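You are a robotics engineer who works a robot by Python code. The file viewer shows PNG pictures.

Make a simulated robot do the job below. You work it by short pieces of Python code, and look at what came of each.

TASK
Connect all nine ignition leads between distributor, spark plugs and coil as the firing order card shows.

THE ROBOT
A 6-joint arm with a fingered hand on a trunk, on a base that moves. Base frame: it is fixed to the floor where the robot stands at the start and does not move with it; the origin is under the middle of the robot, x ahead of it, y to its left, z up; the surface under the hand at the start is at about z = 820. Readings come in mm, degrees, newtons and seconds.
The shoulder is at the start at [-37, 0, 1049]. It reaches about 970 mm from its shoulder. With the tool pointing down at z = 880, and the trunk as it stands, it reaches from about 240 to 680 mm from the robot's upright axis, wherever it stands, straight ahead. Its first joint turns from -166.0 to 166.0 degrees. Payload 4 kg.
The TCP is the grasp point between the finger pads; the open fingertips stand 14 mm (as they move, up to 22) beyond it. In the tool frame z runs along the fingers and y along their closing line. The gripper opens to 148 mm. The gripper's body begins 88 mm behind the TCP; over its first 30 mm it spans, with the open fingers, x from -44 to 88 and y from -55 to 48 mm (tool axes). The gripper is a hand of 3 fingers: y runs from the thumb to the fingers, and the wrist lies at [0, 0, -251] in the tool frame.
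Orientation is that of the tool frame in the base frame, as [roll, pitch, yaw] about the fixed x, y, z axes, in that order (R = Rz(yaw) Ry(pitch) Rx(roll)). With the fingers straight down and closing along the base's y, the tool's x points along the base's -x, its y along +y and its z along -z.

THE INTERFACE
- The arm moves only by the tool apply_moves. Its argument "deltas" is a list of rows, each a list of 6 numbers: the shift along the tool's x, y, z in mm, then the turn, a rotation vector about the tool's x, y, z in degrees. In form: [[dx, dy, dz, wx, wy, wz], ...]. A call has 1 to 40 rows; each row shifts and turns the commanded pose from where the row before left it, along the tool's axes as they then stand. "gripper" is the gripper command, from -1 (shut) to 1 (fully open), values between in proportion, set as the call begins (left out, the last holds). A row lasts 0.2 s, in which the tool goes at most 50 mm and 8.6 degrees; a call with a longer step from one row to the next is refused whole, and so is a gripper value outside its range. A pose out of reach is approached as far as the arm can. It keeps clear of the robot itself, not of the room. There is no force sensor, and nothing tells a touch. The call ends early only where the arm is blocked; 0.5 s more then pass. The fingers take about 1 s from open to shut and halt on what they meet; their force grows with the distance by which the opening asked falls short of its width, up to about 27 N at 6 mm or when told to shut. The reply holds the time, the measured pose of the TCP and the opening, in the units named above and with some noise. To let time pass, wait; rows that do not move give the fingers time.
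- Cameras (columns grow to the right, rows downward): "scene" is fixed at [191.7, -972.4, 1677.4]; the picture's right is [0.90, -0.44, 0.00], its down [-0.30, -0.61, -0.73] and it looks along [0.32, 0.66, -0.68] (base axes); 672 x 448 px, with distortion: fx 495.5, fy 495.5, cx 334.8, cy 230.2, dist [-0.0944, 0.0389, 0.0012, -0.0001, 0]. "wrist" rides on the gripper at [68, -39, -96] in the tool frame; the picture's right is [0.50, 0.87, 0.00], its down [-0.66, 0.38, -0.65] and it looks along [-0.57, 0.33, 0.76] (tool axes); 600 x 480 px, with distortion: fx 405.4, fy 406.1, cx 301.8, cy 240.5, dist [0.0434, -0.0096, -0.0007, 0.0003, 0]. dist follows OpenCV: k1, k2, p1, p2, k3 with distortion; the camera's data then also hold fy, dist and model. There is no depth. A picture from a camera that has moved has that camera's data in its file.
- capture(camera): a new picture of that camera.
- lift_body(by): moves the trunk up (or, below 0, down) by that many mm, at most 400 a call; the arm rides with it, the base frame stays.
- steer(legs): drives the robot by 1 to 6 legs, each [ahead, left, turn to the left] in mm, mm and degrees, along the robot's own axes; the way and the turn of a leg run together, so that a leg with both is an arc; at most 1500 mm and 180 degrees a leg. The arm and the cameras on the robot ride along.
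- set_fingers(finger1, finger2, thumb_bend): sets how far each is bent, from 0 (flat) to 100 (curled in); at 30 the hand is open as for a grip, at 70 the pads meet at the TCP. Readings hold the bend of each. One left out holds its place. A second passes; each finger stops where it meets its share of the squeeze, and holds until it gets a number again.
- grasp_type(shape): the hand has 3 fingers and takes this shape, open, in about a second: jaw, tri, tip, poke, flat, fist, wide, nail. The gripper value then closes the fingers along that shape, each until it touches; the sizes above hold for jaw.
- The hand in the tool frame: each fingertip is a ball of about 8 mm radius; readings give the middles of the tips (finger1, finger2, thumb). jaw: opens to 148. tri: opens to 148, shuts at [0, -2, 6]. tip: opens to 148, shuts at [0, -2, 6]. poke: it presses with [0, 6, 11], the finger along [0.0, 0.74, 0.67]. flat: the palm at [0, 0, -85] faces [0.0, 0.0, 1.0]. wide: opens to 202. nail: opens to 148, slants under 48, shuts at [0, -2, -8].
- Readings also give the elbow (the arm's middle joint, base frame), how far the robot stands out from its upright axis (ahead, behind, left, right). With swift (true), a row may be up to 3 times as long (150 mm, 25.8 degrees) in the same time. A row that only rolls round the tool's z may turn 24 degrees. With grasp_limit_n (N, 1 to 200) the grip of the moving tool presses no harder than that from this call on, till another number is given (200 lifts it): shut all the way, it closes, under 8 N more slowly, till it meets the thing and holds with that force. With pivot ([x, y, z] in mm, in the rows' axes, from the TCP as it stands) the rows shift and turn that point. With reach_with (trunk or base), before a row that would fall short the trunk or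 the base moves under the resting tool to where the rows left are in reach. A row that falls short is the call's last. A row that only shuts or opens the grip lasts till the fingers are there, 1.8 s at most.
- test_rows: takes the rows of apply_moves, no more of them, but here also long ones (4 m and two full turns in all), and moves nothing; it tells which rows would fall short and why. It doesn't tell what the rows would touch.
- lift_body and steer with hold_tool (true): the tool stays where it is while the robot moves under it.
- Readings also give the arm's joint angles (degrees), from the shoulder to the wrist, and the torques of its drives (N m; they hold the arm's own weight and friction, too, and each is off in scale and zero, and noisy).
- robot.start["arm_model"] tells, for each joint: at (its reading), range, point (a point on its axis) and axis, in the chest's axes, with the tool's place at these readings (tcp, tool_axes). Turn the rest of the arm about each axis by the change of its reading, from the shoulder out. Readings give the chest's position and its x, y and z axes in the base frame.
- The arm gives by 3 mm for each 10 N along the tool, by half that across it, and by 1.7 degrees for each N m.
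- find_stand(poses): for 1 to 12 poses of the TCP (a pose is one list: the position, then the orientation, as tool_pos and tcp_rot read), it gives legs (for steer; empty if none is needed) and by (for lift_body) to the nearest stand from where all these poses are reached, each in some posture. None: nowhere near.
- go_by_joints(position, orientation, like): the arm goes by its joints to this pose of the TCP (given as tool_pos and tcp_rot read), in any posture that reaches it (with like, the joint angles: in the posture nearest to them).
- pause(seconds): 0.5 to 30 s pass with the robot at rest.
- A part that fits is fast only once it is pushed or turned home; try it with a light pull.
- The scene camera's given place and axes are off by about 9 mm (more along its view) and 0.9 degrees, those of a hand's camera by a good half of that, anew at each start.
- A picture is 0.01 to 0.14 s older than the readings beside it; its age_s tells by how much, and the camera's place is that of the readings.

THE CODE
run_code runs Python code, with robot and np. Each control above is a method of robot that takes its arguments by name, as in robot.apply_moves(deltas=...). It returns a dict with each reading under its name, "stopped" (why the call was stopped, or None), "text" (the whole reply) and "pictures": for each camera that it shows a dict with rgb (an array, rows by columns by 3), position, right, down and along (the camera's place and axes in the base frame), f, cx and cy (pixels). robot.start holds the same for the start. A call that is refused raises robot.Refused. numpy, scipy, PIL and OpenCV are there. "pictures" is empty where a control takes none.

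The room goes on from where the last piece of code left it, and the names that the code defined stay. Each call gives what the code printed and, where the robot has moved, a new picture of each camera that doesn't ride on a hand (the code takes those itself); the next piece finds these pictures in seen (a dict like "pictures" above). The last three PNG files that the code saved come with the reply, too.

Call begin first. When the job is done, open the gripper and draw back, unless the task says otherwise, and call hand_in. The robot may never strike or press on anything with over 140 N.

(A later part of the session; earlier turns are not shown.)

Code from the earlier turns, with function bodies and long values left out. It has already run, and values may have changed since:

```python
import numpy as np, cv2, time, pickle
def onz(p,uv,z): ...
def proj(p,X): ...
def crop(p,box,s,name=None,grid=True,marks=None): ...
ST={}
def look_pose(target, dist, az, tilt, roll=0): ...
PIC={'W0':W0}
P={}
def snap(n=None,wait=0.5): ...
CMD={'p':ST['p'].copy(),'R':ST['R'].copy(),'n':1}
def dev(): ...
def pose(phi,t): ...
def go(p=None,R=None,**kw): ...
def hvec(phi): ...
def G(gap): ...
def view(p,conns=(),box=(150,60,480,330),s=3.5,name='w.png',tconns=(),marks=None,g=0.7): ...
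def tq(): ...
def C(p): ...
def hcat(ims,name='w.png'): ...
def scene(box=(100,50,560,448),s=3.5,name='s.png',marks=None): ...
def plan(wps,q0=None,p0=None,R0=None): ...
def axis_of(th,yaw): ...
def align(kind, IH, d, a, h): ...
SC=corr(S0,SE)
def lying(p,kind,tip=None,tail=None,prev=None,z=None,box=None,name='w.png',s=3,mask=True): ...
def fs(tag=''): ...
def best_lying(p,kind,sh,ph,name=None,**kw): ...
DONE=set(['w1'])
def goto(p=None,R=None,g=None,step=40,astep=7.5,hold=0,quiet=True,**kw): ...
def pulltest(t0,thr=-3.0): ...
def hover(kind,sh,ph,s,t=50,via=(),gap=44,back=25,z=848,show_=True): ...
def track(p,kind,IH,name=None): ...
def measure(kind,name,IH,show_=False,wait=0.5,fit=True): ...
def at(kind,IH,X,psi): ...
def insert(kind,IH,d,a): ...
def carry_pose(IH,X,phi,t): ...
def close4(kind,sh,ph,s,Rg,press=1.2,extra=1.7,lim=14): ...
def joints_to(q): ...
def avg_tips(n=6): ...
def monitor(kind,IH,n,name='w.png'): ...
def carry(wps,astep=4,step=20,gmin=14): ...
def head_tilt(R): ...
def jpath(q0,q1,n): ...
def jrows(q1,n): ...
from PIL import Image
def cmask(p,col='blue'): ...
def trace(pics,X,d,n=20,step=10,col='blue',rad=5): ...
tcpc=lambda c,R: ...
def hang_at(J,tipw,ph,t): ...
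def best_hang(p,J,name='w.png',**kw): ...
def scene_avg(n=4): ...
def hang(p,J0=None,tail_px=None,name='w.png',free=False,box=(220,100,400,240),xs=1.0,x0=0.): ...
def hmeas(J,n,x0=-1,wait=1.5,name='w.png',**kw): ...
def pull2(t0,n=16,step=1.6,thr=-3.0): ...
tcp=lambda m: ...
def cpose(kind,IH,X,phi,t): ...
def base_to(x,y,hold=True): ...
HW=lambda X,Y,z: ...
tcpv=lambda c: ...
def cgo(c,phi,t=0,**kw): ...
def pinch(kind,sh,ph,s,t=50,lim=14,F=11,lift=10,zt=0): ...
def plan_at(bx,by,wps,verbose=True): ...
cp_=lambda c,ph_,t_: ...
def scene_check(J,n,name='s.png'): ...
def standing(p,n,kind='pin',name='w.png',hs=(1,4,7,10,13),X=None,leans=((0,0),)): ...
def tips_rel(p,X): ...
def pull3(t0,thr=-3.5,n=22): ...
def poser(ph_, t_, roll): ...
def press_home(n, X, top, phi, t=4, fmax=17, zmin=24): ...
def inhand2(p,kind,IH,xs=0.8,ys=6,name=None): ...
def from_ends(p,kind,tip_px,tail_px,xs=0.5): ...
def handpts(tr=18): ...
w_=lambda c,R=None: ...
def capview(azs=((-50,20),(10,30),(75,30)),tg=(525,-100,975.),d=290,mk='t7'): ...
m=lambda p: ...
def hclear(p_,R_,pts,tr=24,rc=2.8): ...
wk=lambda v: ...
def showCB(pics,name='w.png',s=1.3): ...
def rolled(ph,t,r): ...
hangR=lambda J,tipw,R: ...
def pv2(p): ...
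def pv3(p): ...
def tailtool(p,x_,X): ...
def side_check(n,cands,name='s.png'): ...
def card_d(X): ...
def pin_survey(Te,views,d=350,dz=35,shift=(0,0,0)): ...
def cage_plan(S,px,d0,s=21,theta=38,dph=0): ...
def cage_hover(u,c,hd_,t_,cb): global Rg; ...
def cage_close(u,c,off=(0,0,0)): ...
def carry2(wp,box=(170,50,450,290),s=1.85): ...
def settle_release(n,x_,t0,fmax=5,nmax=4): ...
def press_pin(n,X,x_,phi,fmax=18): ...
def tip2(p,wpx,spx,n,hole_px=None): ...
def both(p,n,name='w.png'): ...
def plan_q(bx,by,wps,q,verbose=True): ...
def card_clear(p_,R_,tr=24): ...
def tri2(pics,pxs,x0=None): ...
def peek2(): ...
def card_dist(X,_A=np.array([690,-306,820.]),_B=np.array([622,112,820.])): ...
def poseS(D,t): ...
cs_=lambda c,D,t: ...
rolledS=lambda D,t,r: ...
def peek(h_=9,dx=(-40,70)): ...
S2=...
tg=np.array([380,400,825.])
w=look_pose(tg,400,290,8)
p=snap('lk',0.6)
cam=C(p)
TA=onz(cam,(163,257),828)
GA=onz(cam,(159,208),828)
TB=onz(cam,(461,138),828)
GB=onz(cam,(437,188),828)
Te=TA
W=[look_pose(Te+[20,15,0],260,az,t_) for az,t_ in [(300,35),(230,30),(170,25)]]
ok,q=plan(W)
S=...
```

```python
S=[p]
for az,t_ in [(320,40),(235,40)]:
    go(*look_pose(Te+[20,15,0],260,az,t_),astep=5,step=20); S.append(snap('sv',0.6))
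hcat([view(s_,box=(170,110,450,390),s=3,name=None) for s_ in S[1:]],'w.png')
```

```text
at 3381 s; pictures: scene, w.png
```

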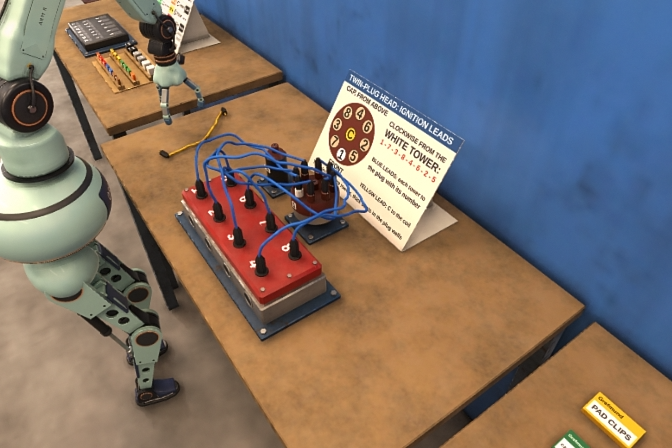

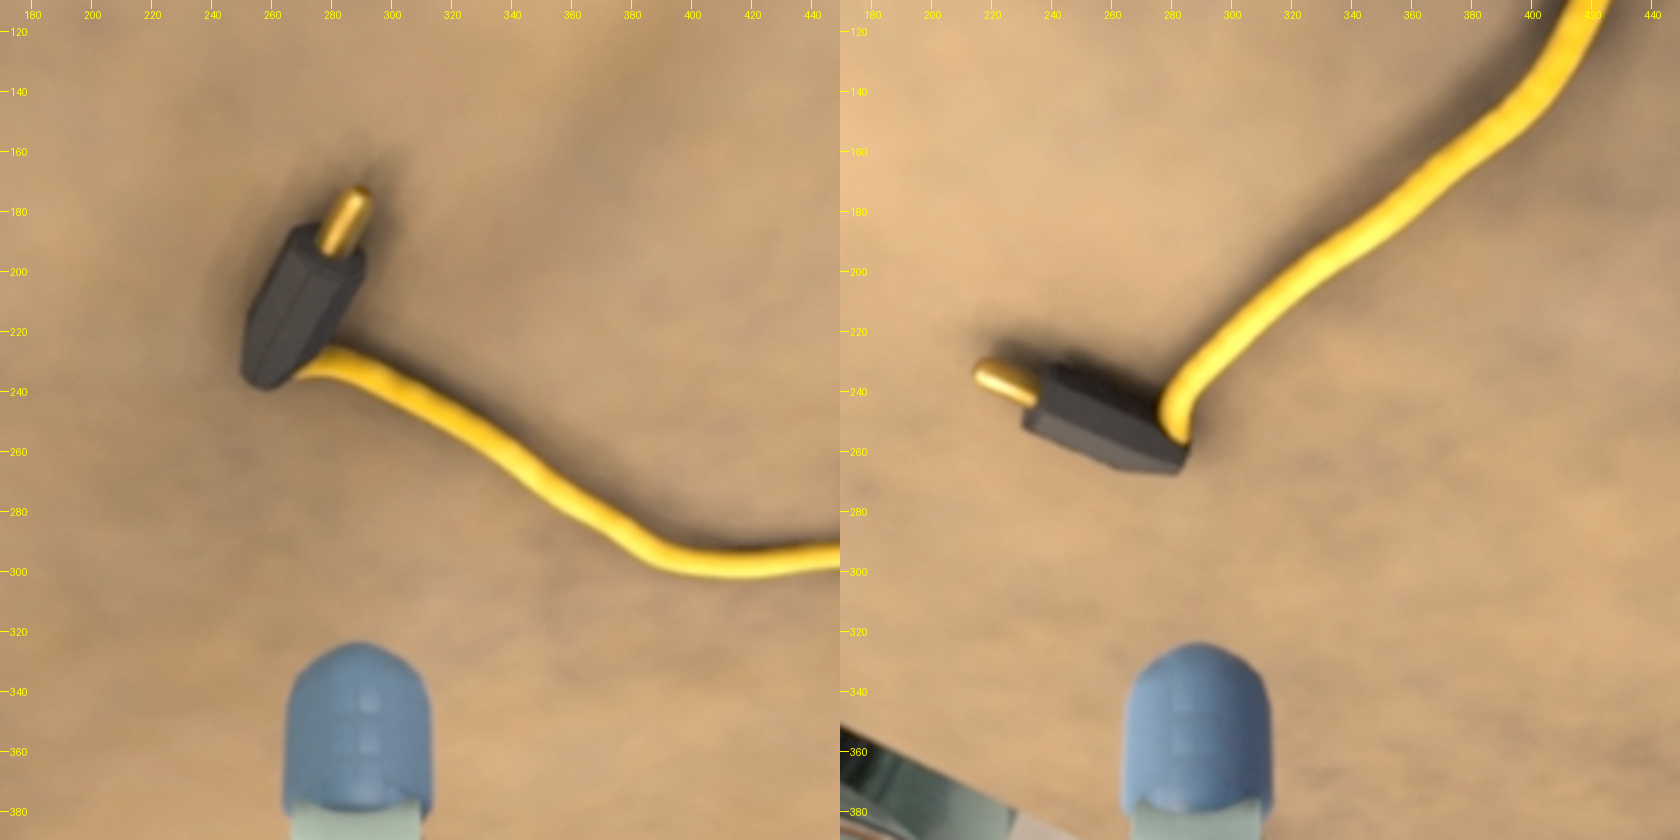

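```python
L1pts=trace(S2,P['t1']+[-2,12,36],(-0.15,1,0.1),n=30); print(np.round(L1pts[::2]))
IHp=(np.array([0.,-7,17.]),axis_of(38,0))
for psi in (140,150,160,170,180):
    print(psi,[round(hclear(*at('pin',IHp,P['coil']+[0,0,h_],psi),L1pts,tr=15)) for h_ in (25,5,-13)],end=' ')
    for b in [(-20,0),(-40,-60)]:
        plan_q(*b,[at('pin',IHp,(600,250,1200),psi),at('pin',IHp,P['coil']+[0,0,30],psi),at('pin',IHp,P['coil']+[0,0,-13],psi)],[-20,20,0,90,-30,50,60])
hcat([view(s_,box=(150,0,600,400),s=1.4,name=None,marks=[tuple(proj(C(s_),x)) for x in L1pts]) for s_ in S2[:2]],'w.png')
```

```text
[[ 505. -115.  993.]
 [ 503.  -95.  983.]
 [ 501.  -76.  978.]
 [ 498.  -58.  967.]
 [ 494.  -37.  970.]
 [ 492.  -16.  970.]
 [ 489.    4.  970.]
 [ 484.   23.  974.]
 [ 474.   40.  979.]
 [ 457.   53.  983.]
 [ 441.   63.  991.]
 [ 429.   71. 1005.]
 [ 411.   75. 1015.]
 [ 391.   71. 1022.]
 [ 371.   64. 1023.]]
140 [41, 28, 17] (-20, 0) margin 34 jump 9 q5 36 55/-40/77/82 112/-67/37/117 113/-74/35/126
(-40, -60) margin 20 jump 20 q5 41 22/-40/90/75 103/-60/43/114 103/-66/40/121
150 [30, 28, 15] (-20, 0) margin 29 jump 7 q5 29 64/-39/67/76 117/-76/30/116 117/-86/29/128
(-40, -60) margin 38 jump 11 q5 34 43/-38/76/73 108/-68/35/112 109/-75/33/121
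160 [17, 15, 8] (-20, 0) margin 25 jump 10 q5 23 71/-38/58/68 120/-87/23/117 121/-102/23/133
(-40, -60) margin 33 jump 9 q5 27 55/-37/66/66 113/-76/27/110 113/-87/26/123
170 [7, 3, 0] (-20, 0) margin 23 jump 15 q5 16 77/-35/50/58 123/-104/15/123 124/-123/18/143
(-40, -60) margin 30 jump 11 q5 20 62/-34/57/58 116/-87/19/111 117/-103/20/128
180 [4, -8, -11] (-20, 0) margin 11 jump 27 q5 9 81/-29/42/44 125/-133/9/141 125/-152/14/160
(-40, -60) margin 28 jump 19 q5 12 68/-29/49/46 118/-102/12/116 119/-126/14/140
at 3381 s; pictures: w.png
```

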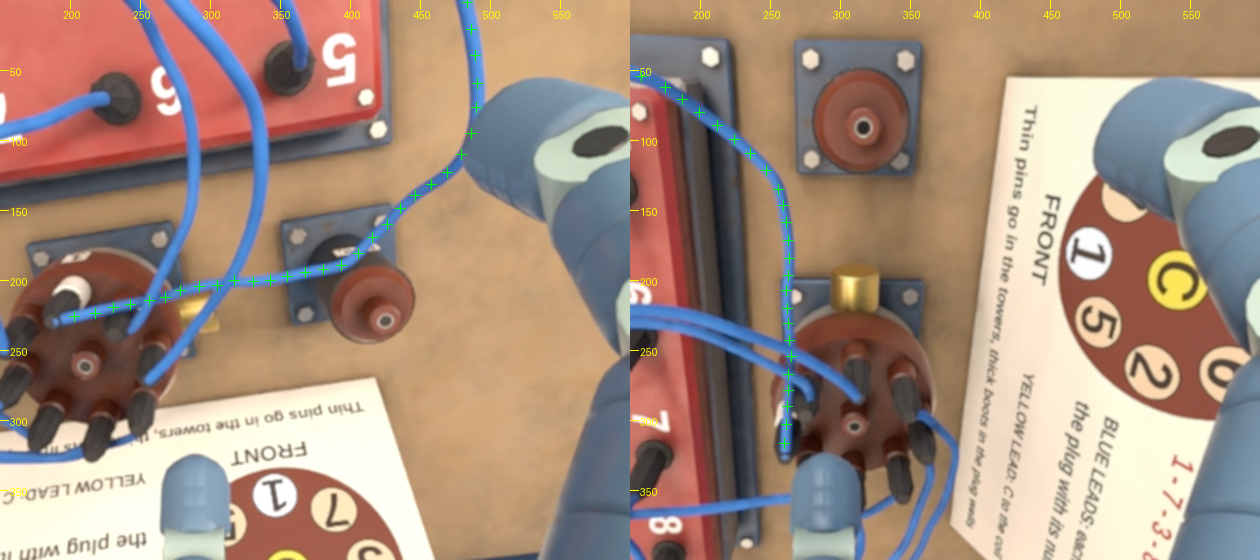

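```python
TA,e_=tri2(S,[(163,257),(257,236),(284,263)]); GA,e2_=tri2(S,[(159,208),(290,172),(214,233)]); print(TA,e_,GA,e2_)
R=pose(140,0); cen=lambda a,z:np.r_[TA[:2]+40*hvec(a)[:2],z]
wp=[(tcpc(cen(68,900),R),R),(tcpc(cen(68,832),R),R)]+[(tcpc(cen(a,832),R),R) for a in (85,100,115,130,145)]
ok,q=plan(wp)
if ok:
    go(*wp[0],g=-1,astep=5,step=20,grasp_limit_n=27); go(wp[1][0]+[0,0,12],R,step=8); goto(*wp[1],step=3); print(dev())
    for w in wp[2:]: goto(*w,step=3)
    goto(CMD['p']+[4,6,60],step=8)
    go(*cpose('pin',IHp,(270,345,920),175,25),g=G(44),astep=5,step=15,grasp_limit_n=200); p=snap('lk',0.6); view(p,box=(0,0,600,480),s=2,name='w.png')
```

```text
[266.61 337.09 831.83] 1.6 [246.6 381.8 830.2] 0.9
path: margin 14 jump 6 min|q5| 18 end [-29.  25.   0. 133.  -7.  18.  76.]
path: margin 14 jump 6 min|q5| 8 end [-29.  36.   0. 132. -15.   8.  83.]
path: margin 14 jump 2 min|q5| 7 end [-30.  36.   0. 133. -18.   7.  87.]
path: margin 12 jump 3 min|q5| 6 end [-31.  36.   0. 135. -22.   6.  92.]
path: margin 10 jump 4 min|q5| 5 end [-31.  35.   0. 137. -29.   5. 100.]
path: margin 9 jump 6 min|q5| 4 end [-31.  35.   0. 138. -40.   4. 110.]
path: margin 7 jump 12 min|q5| 3 end [-31.  35.   0. 140. -60.   3. 130.]
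(array([ 0.2 , -0.28,  1.5 ]), array([-0.08,  0.06, -0.1 ]))
at 3396 s; pictures: scene, w.png
```

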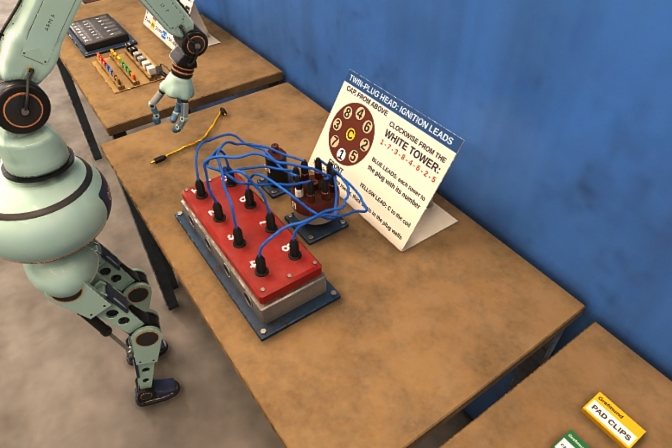

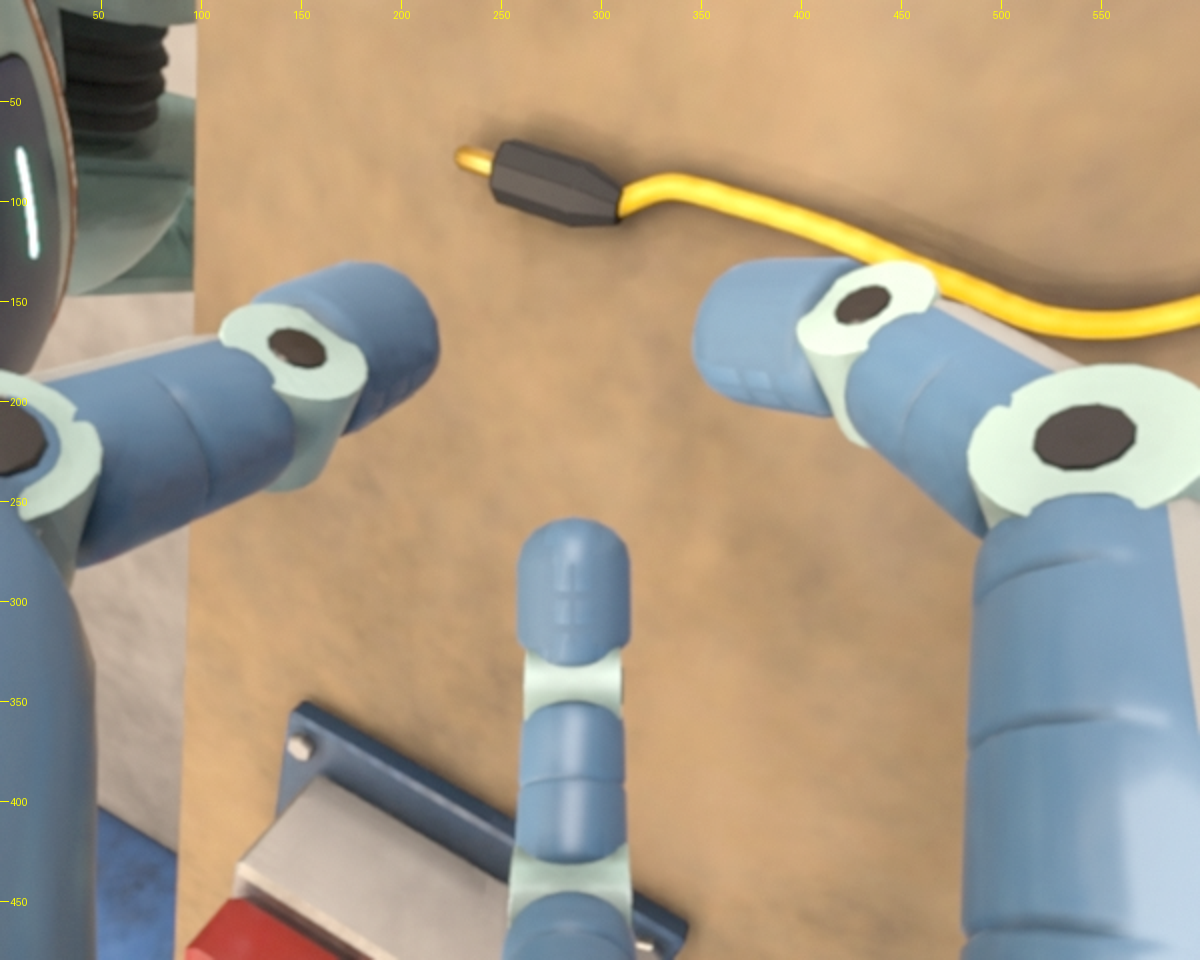

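```python
sh,ph=lying(p,'pin',(227,77),(310,102),name=None)
sh,ph=best_lying(p,'pin',sh,ph)
sh,ph=hover('pin',sh,ph,18,t=48,gap=40,back=20,z=846)
print(ST['r']['joint angles'])
```

```text
len 50.4 lying sh [225.53 330.47 827.8 ] ph -164.7 res 0.23 n 159
score 160 lying sh [225.53 330.47 827.8 ] ph -164.7 res 0.22 n 157
path: margin 35 jump 4 min|q5| 57 end [-22.  48.   0. 100.   4.  75.   4.]
path: margin 42 jump 3 min|q5| 70 end [-21.  54.   0. 100.   4.  70.   4.]
score 136 lying sh [226.33 331.03 827.8 ] ph -165.3 res 0.27 n 137
[-21.5, 53.5, 0.0, 99.6, 3.8, 70.7, 3.7]
at 3400 s; pictures: scene, w.png
```

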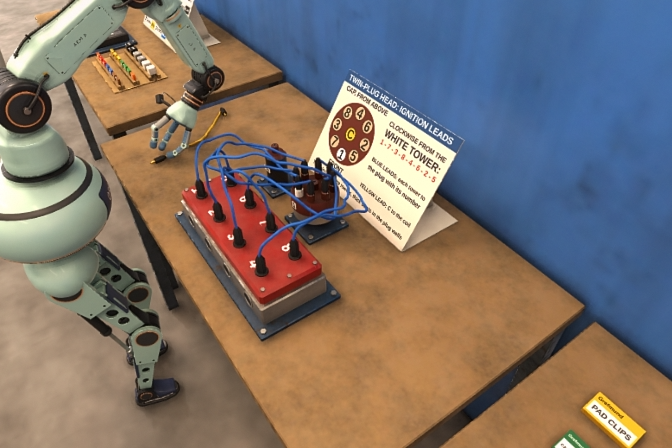

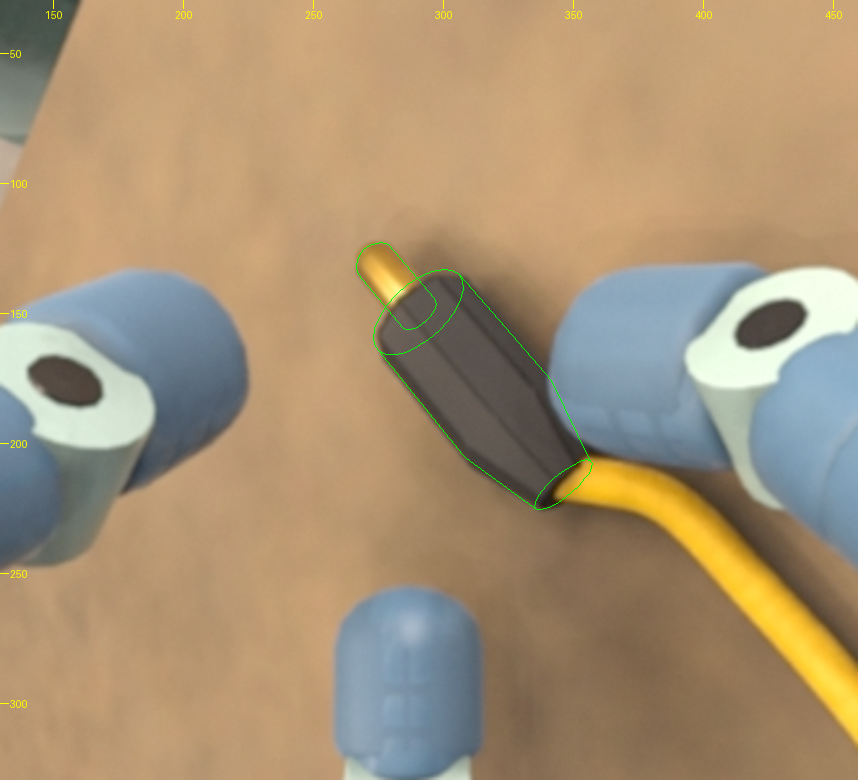

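```python
IH=pinch('pin',sh,ph,18,t=50,lim=14,F=11)
p=PIC['g1']; IH=track(p,'pin',IH,name='w.png'); fs()
```

```text
contact 839.5 [-0.24  0.5   1.55] [0.84 2.39 2.33]
press 1.8/9.2/31.7 2.3/8.4/32.2 2.9/7.8/31.5 6.3/7.9/32.0 9.1/7.9/32.0 13.5/6.4/31.8
ask 18.5 [67.0, 68.0, 66.0] [[13.5, 5.4, 3.4], [-12.4, 4.0, 5.0], [0.6, -12.3, 3.9]]
shut 18.4 [68.0, 68.0, 66.0] [[12.9, 4.0, 5.0], [-12.4, 4.0, 5.0], [-0.8, -12.5, 3.1]]
score 104 inhand sh [-0.15 -6.96 20.4 ] theta 38.8 yaw 0.0 tip [ -0.14 -15.29  30.77] res 0.24 n 98 | finger s [20.89 20.3  11.34] up [ 1.46  1.1  14.3 ]
track score 104 theta 38.6 yaw 0.0 tip [ -0.14 -15.21  30.79] s [20.87 20.27 11.37] up [ 1.4   1.04 14.28]
 17.4 [67.0, 68.0, 66.0] [[12.7, 5.0, 3.2], [-13.5, 4.9, 3.9], [0.4, -11.0, 2.6]]
at 3415 s; pictures: scene, w.png
```

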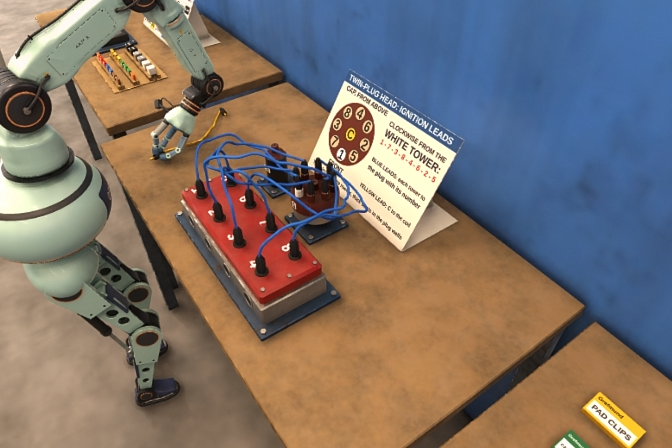

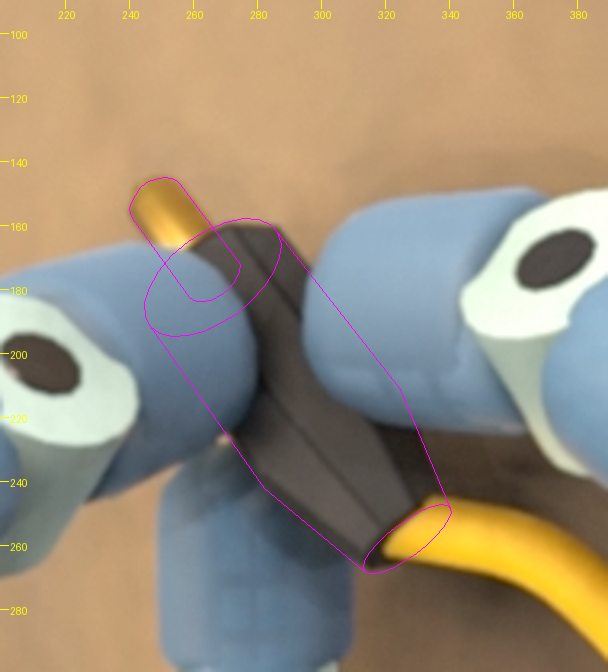

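```python
psi=158
wps=[cpose('pin',IH,(240,340,880),195,46),cpose('pin',IH,(330,385,1010),186,22),cpose('pin',IH,(430,430,1120),172,-10),at('pin',IH,(510,420,1200),psi)]
ok,q=plan(wps)
for b in [(-20,40),(-10,80),(-10,120)]:
    plan_q(*b,[at('pin',IH,(510,b[1]+215,1200),psi),at('pin',IH,(685,330,1190),psi),at('pin',IH,(650,275,1120),psi),at('pin',IH,P['coil']+[0,0,30],psi),at('pin',IH,P['coil']+[0,0,-15],psi),at('pin',IH,P['coil']+[-60,40,30],psi)],q)
if ok:
    carry(wps,step=12,astep=3,gmin=12); p=snap('last',1.0); IH=track(p,'pin',IH,name='w.png'); s=scene((130,0,400,230),4,'s.png')
```

```text
path: margin 42 jump 3 min|q5| 71 end [-22.  50.   0.  99.   4.  73.   5.]
path: margin 43 jump 4 min|q5| 71 end [-23.  28.   0.  98.   5.  71.  15.]
path: margin 47 jump 6 min|q5| 58 end [-30.  15.   0.  95. -10.  58.  42.]
path: margin 52 jump 6 min|q5| 55 end [-37.  13.   0.  94. -44.  56.  80.]
(-20, 40) margin 15 jump 17 q5 22 94/-43/55/79 32/-34/72/58 69/-41/52/72 122/-92/21/121 123/-108/22/138 131/-94/26/130
(-10, 80) margin 12 jump 11 q5 19 95/-44/55/80 49/-35/64/61 77/-42/47/72 126/-102/18/126 126/-120/21/145 135/-103/24/135
(-10, 120) margin 10 jump 14 q5 16 95/-44/55/80 57/-35/59/60 82/-42/43/70 126/-110/15/130 127/-130/19/150 136/-113/21/139
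gaps [17.4, 17.4, 17.4, 17.0]
carried 17.0 [68.0, 68.0, 67.0] [[14.6, 4.5, 3.5], [-13.5, 4.9, 3.9], [0.0, -9.5, 3.6]]
track score 95 theta 36.8 yaw -0.1 tip [  0.26 -14.57  31.12] s [20.26 20.14 11.78] up [ 1.27  0.71 12.42]
at 3430 s; pictures: scene, w.png, s.png
```

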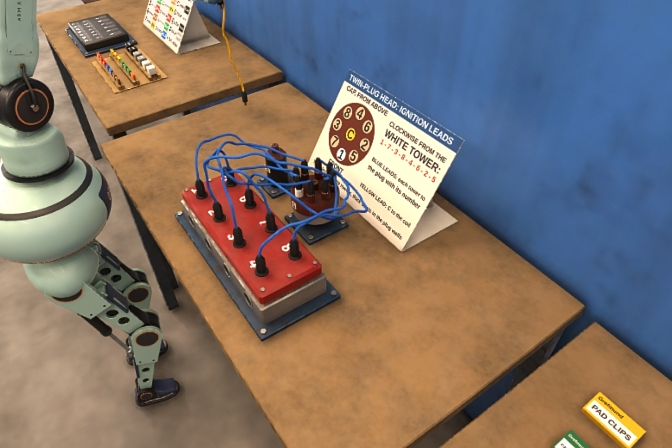

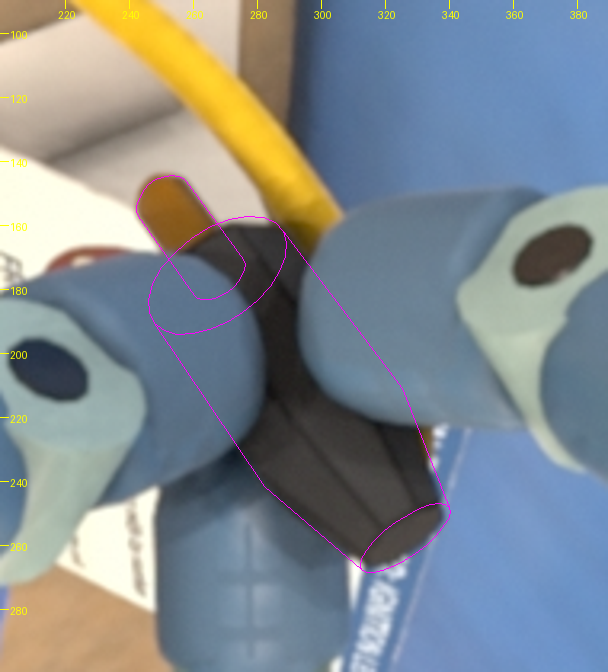

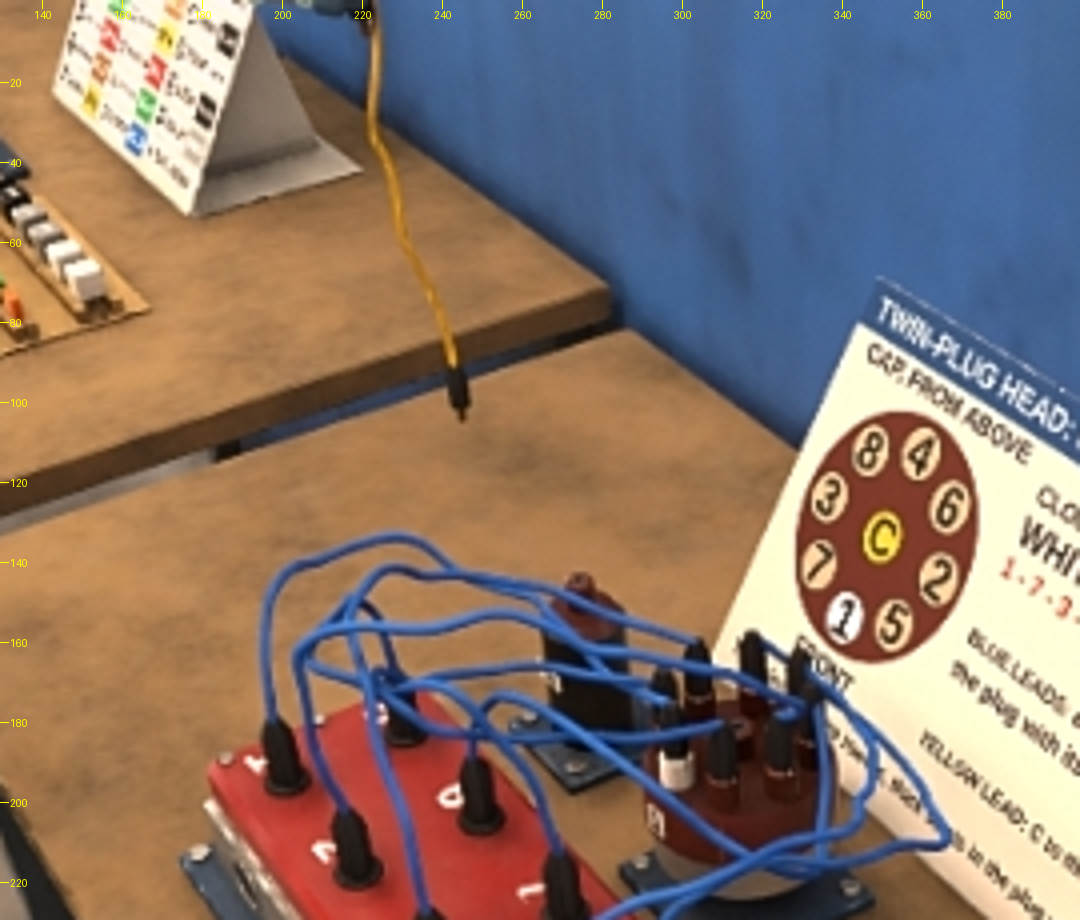

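```python
base_to(-10,70,hold=False); fs()
carry([at('pin',IH,(620,335,1185),psi),at('pin',IH,(625,335,1138),psi)],step=10,astep=3,gmin=12)
I0=crop(robot.capture(camera='scene')['pictures']['scene'],(190,0,360,200),4,None)
carry([at('pin',IH,(600,275,1105),psi),at('pin',IH,(565,185,1065),psi),at('pin',IH,(535,110,1020),psi)],step=8,astep=3,gmin=12)
p=snap('last',0.8); IH=track(p,'pin',IH); view(p,tconns=[('pin',)+IH],box=(100,0,500,400),s=2.2,name='w.png')
I1=crop(robot.capture(camera='scene')['pictures']['scene'],(190,0,360,200),4,None); hcat([I0,I1],'s.png')
```

```text
base [-7.4, 72.8, -0.0] None gap 16.8
 16.8 [68.0, 68.0, 67.0] [[14.6, 4.5, 3.5], [-13.5, 4.9, 3.9], [0.0, -9.5, 3.6]]
gaps [16.6, 16.5]
carried 16.5 [67.0, 68.0, 67.0] [[13.0, 5.1, 3.4], [-13.5, 4.9, 3.9], [-0.3, -9.1, 2.7]]
gaps [16.4, 15.2, 15.1]
carried 15.1 [68.0, 68.0, 67.0] [[13.9, 3.9, 5.2], [-13.4, 3.7, 4.1], [-0.3, -9.1, 2.7]]
track score 99 theta 33.4 yaw -0.1 tip [  0.05 -13.08  32.79] s [19.09 19.87 14.  ] up [ 1.02  1.8  13.25]
at 3445 s; pictures: scene, w.png, s.png
```

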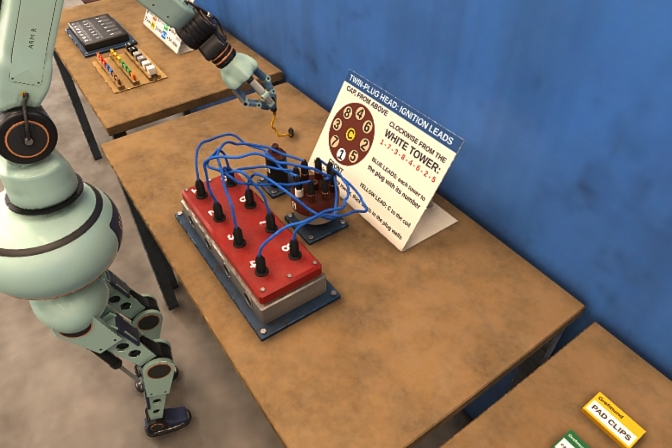

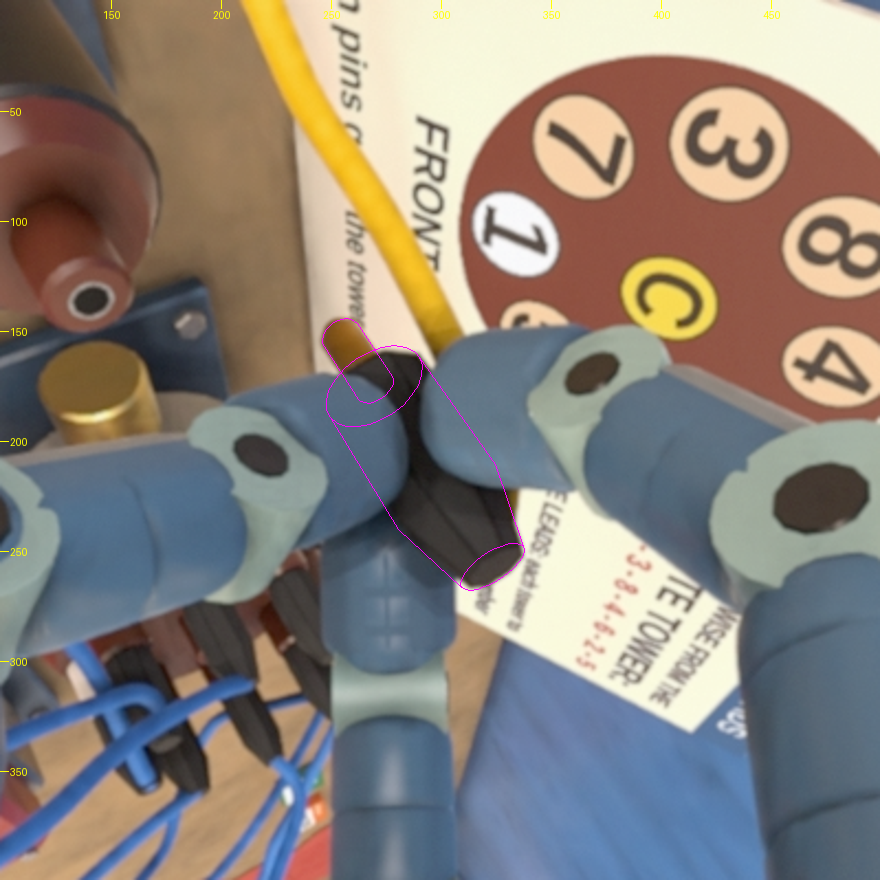

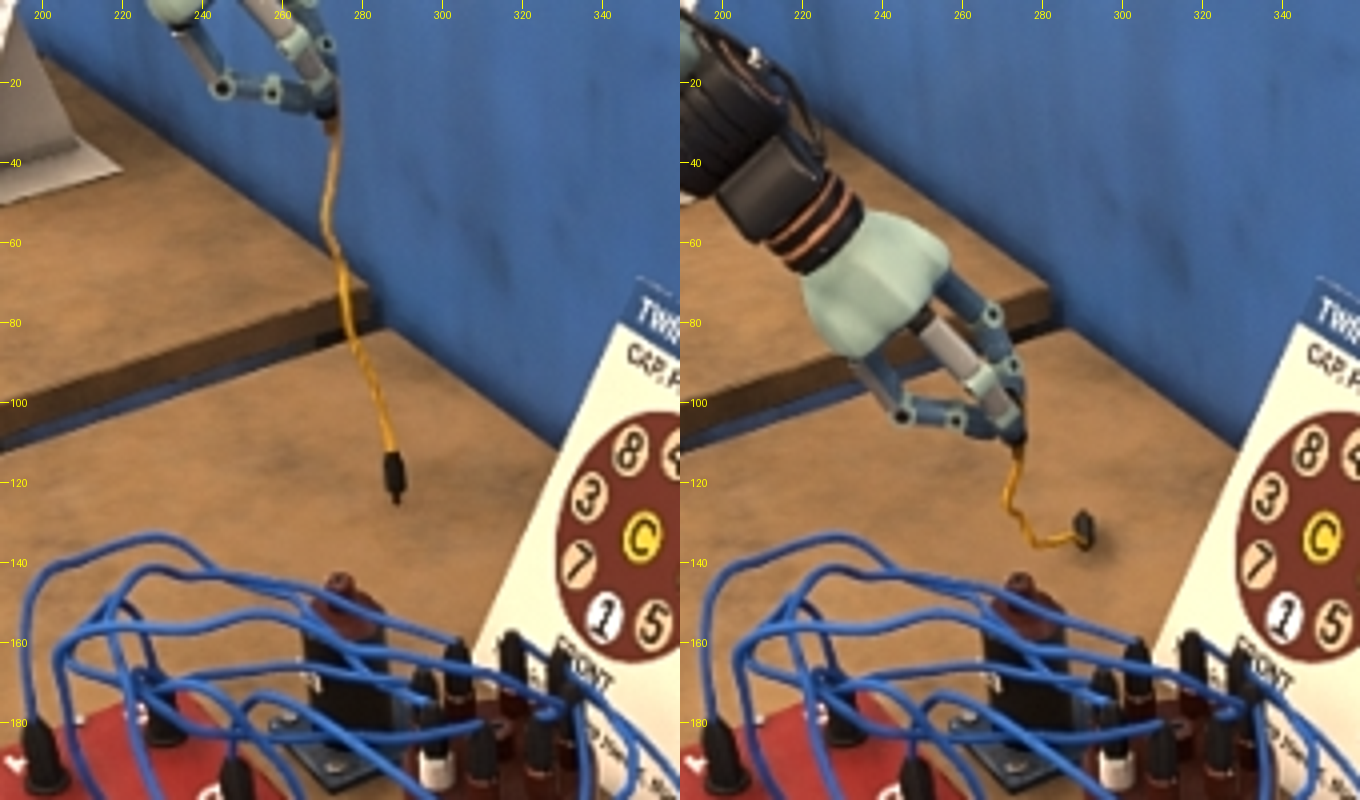

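```python
carry([at('pin',IH,P['coil']+[0,0,13],psi)],step=8,astep=3,gmin=11)
IH,d,a=measure('pin','coil',IH,show_=True)
side_check('coil',[np.array([13.3-d[2],0,0])])
```

```text
gaps [15.0]
carried 15.0 [68.0, 68.0, 67.0] [[13.9, 3.9, 5.2], [-13.4, 3.7, 4.1], [-0.3, -9.1, 2.7]]
track score 94 theta 34.3 yaw -0.1 tip [  0.01 -13.39  32.4 ] s [18.94 19.69 13.65] up [ 1.07  1.86 13.22]
rings [('coil', np.float64(4.24))] off [ 0.25  0.2  -1.03] rms 0.30
tip-socket [ 1.02 -1.74 13.52] tilt [-0.95  0.43]
at 3448 s; pictures: scene, w.png, s.png
```

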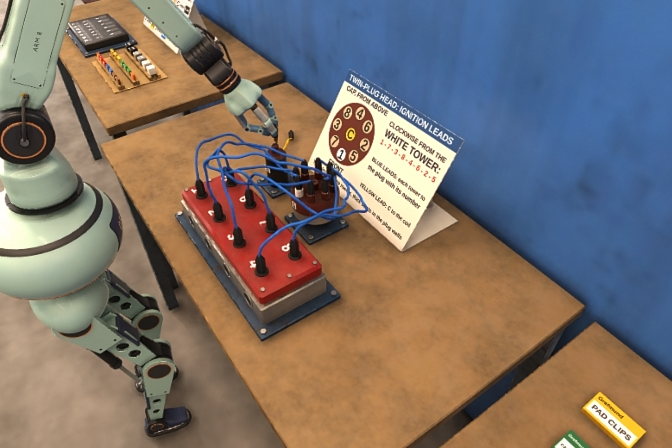

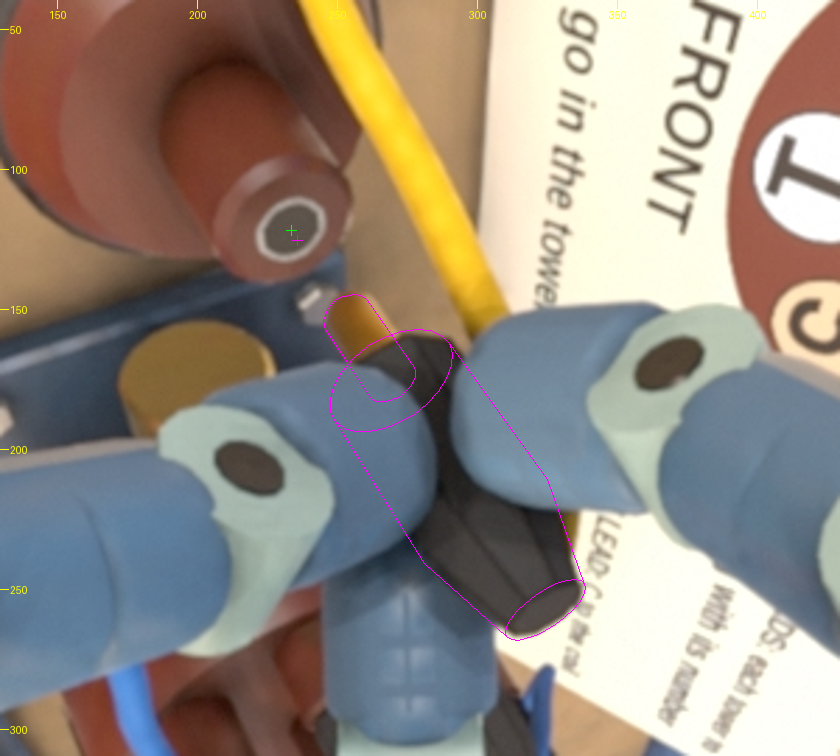

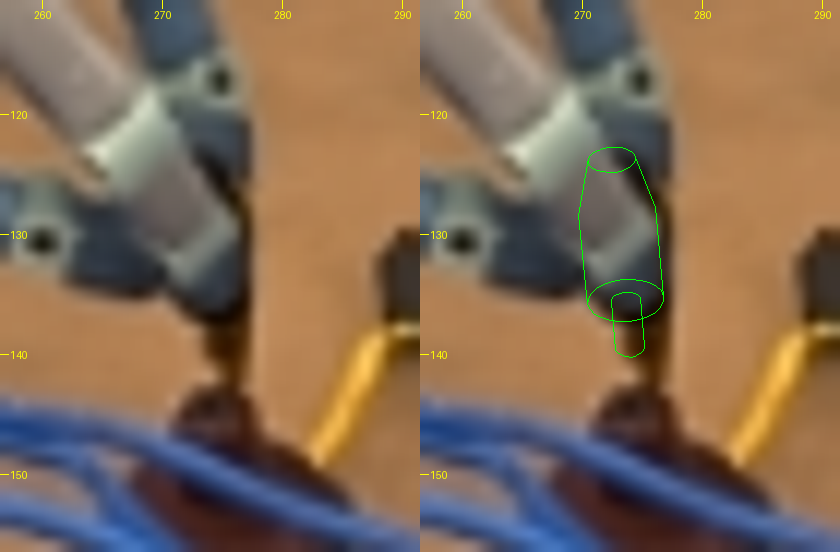

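```python
align('pin',IH,d,a,8)
IH,d,a=measure('pin','coil',IH,show_=True)
if np.linalg.norm(d[:2])<1.6:
    ok,h,t0=insert('pin',IH,d,a); print(ok,h)
    p=snap('ins',0.5); hcat([Image.open('w.png').copy(),view(p,box=(130,40,430,310),s=2.8,name=None)])
```

```text
track score 85 theta 35.3 yaw 0.0 tip [  0.1  -14.03  32.42] s [19.27 20.06 13.8 ] up [ 1.12  1.92 13.17]
rings [('coil', np.float64(4.25))] off [-0.18  0.6  -0.91] rms 0.24
tip-socket [-0.57  0.85  7.32] tilt [-0.88  0.56]
2.1:(-0,-0,0.2) 0.6:(1,-0,-0.8) -0.9:(0,0,0.4) -2.4:(2,-0,-1.6) -3.9:(-1,0,1.5) -5.4:(1,0,2.1) -6.9:(1,-1,3.2) -8.4:(-0,-0,2.8)
-9.9:(1,0,3.6) -11.4:(1,0,6.2) -12.9:(0,1,8.2) -14.4:(1,1,8.3) -15.9:(1,1,10.3) -17.4:(-0,1,9.3) -18.9:(-0,1,8.6) -20.4:(2,1,10.5) -21.9:(1,1,13.7) -23.4:(1,4,14.5) -24.9:(-2,2,21.0)
 15.0 [67.0, 67.0, 68.0] [[12.7, 5.8, 5.7], [-13.4, 6.3, 4.5], [0.4, -7.0, 1.6]]
True -24.9
at 3460 s; pictures: scene, w.png
```

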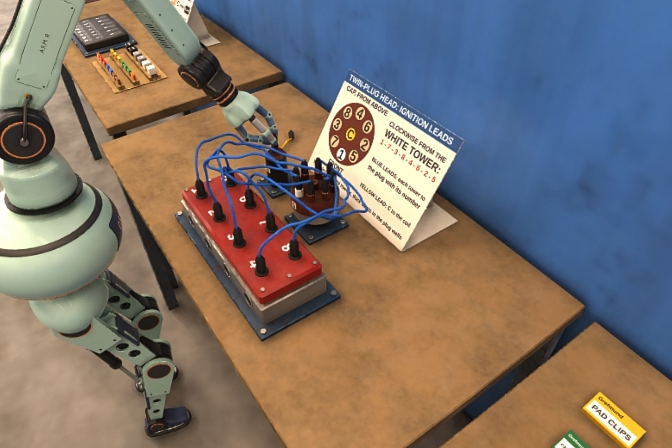

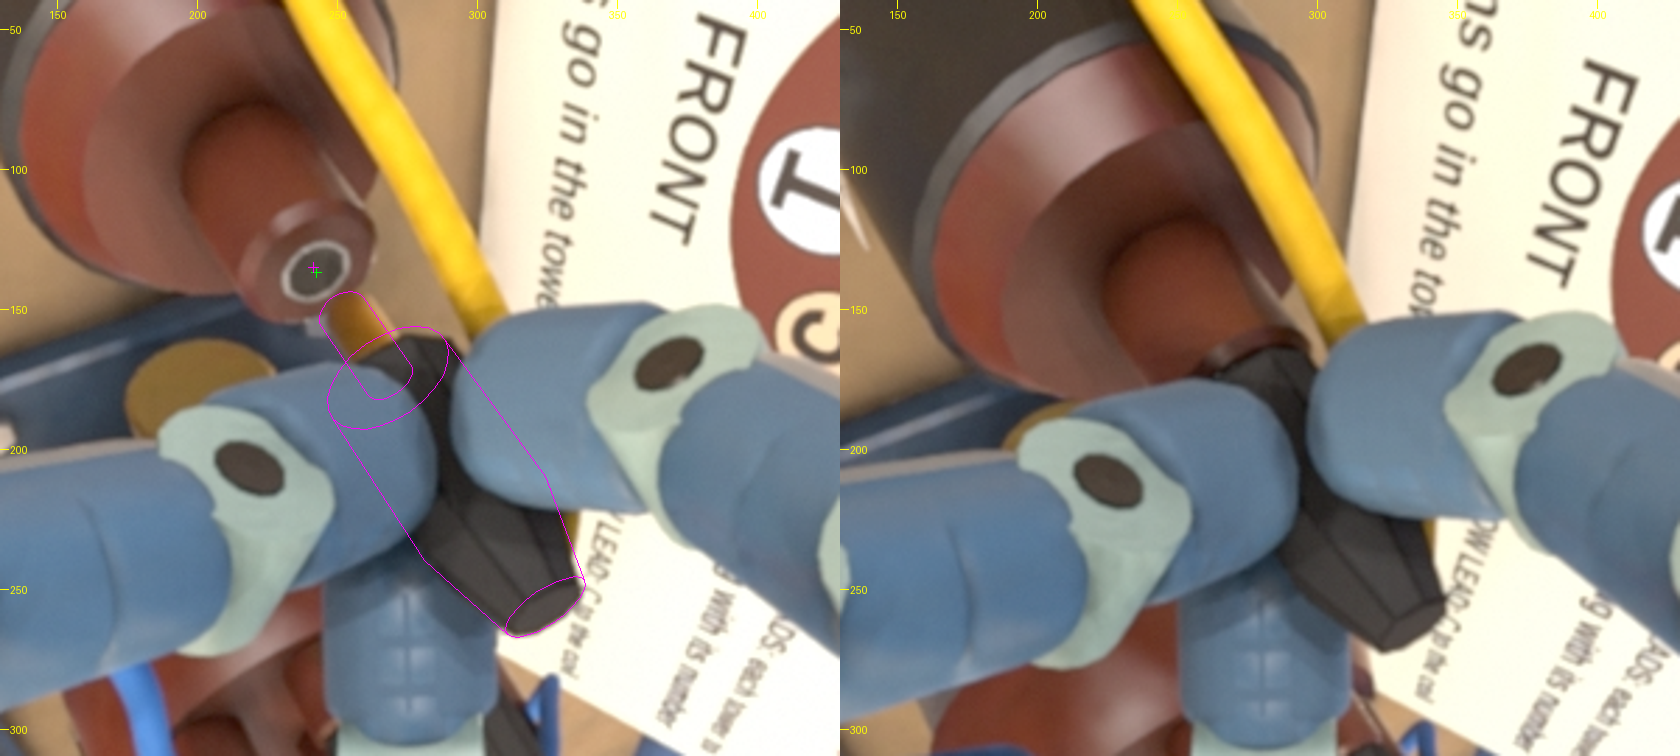

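```python
pulltest(t0,thr=-2.5)
goto(g=G(30),hold=3,grasp_limit_n=200); goto(CMD['p']+hvec(psi)*14+[0,0,16],step=5); goto(CMD['p']+hvec(130)*25+[0,0,35],step=8); DONE.add('coil')
p=snap('rel',0.6); x_,X=standing(p,'coil',hs=(0,3,6),X=P['coil'].copy())
go(CMD['p']+hvec(100)*50+[0,0,90],step=15)
s=scene((190,60,400,240),5,'s.png')
```

```text
pull 16.2 13.4 11.3 9.7 6.3 2.6 0.9 -0.5 -2.6
dev [-1.83  1.13  8.44] [ 0.13 -0.4   0.  ]
press 18.3
standing: shoulder 0.8 above, lean (x,y) -4.6 6.2 deg score 106 | others [(80, 1.6, -1.0, 3.0), (59, 6.2, 0.0, 1.0)]
at 3472 s; pictures: scene, w.png, s.png
```

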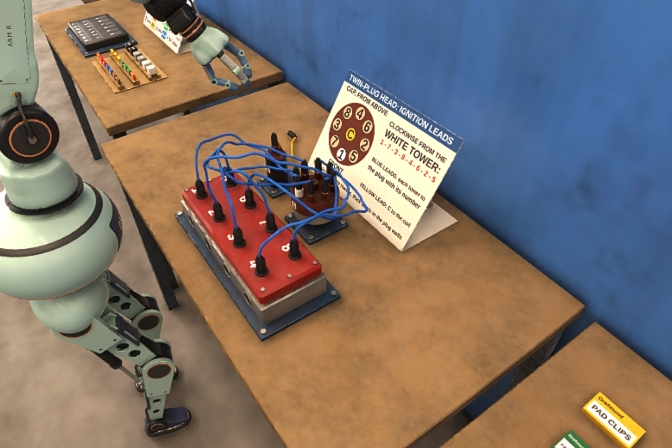

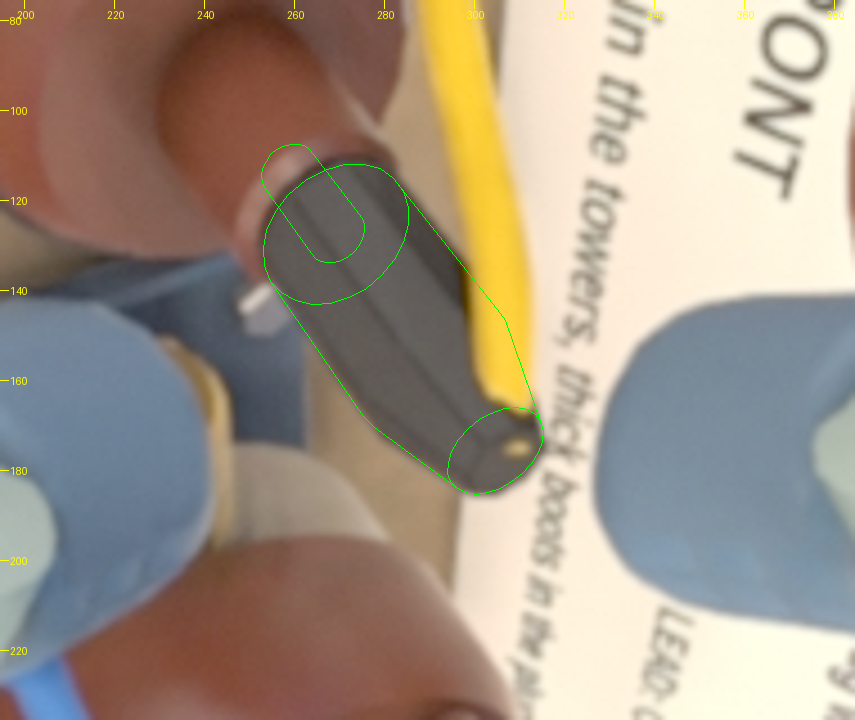

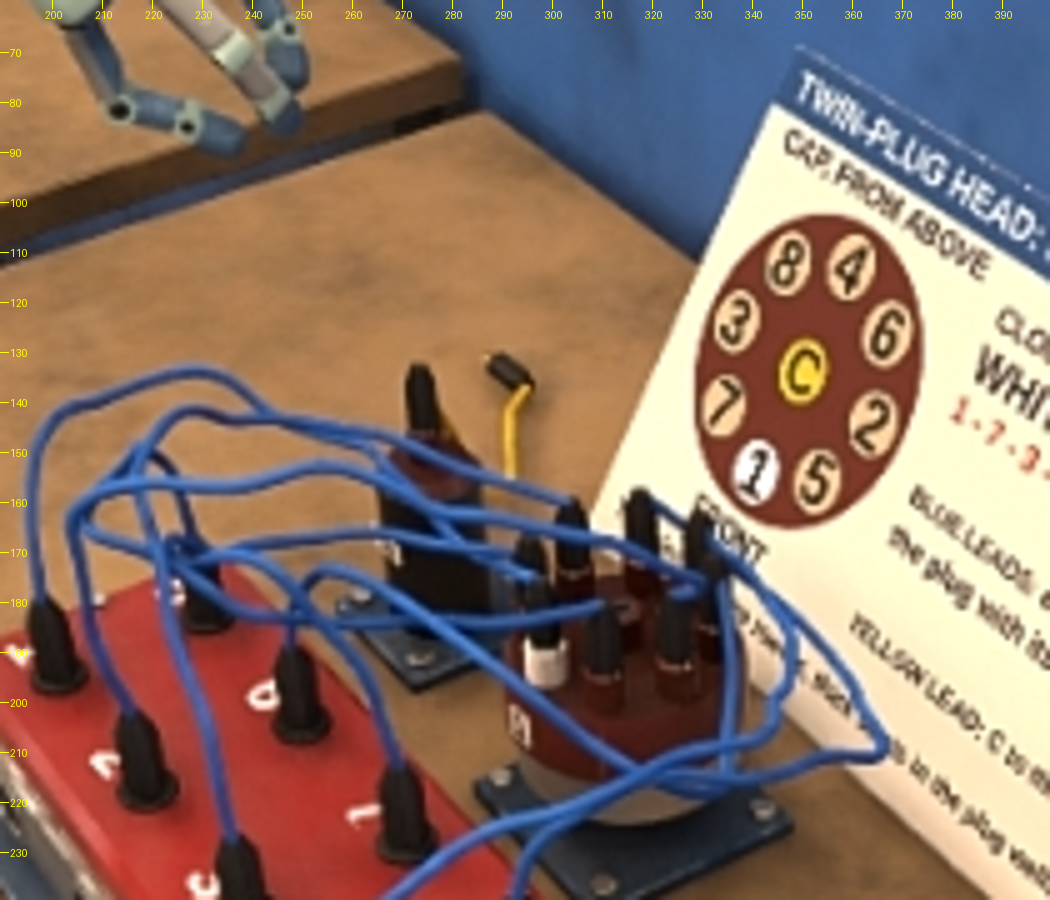

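```python
Te=onz(SC,(295,136),829); print(Te)
go(np.array([520,200,1180.]),pose(170,0),astep=5,step=20,g=G(120))
W=[look_pose(Te+[-35,-50,20],d_,az,t_) for az,t_,d_ in [(330,30,350),(265,22,350),(190,15,350)]]
print([round(card_clear(*w,tr=68)) for w in W],[w[0] for w in W]); ok,q=plan(W)
if ok:
    S=[]
    for w in W: go(*w,astep=6,step=25); S.append(snap('sv',0.6))
    hcat([view(s_,box=(130,60,480,420),s=1.85,name=None) for s_ in S],'w.png')
```

```text
[653.65 266.06 829.  ]
[158, 134, 42] [array([ 518.07,  273.94, 1043.09]), array([ 626.15,  303.65, 1057.35]), array([ 679.54,  226.96, 1066.51])]
path: margin 40 jump 5 min|q5| 70 end [-18.  38.   0.  75.   7.  70. -15.]
path: margin 44 jump 5 min|q5| 66 end [-14.  47.   0.  57.  18.  66.  42.]
path: margin 46 jump 7 min|q5| 37 end [-13.  38.   0.  74.  -4.  37. 126.]
at 3483 s; pictures: scene, w.png
```

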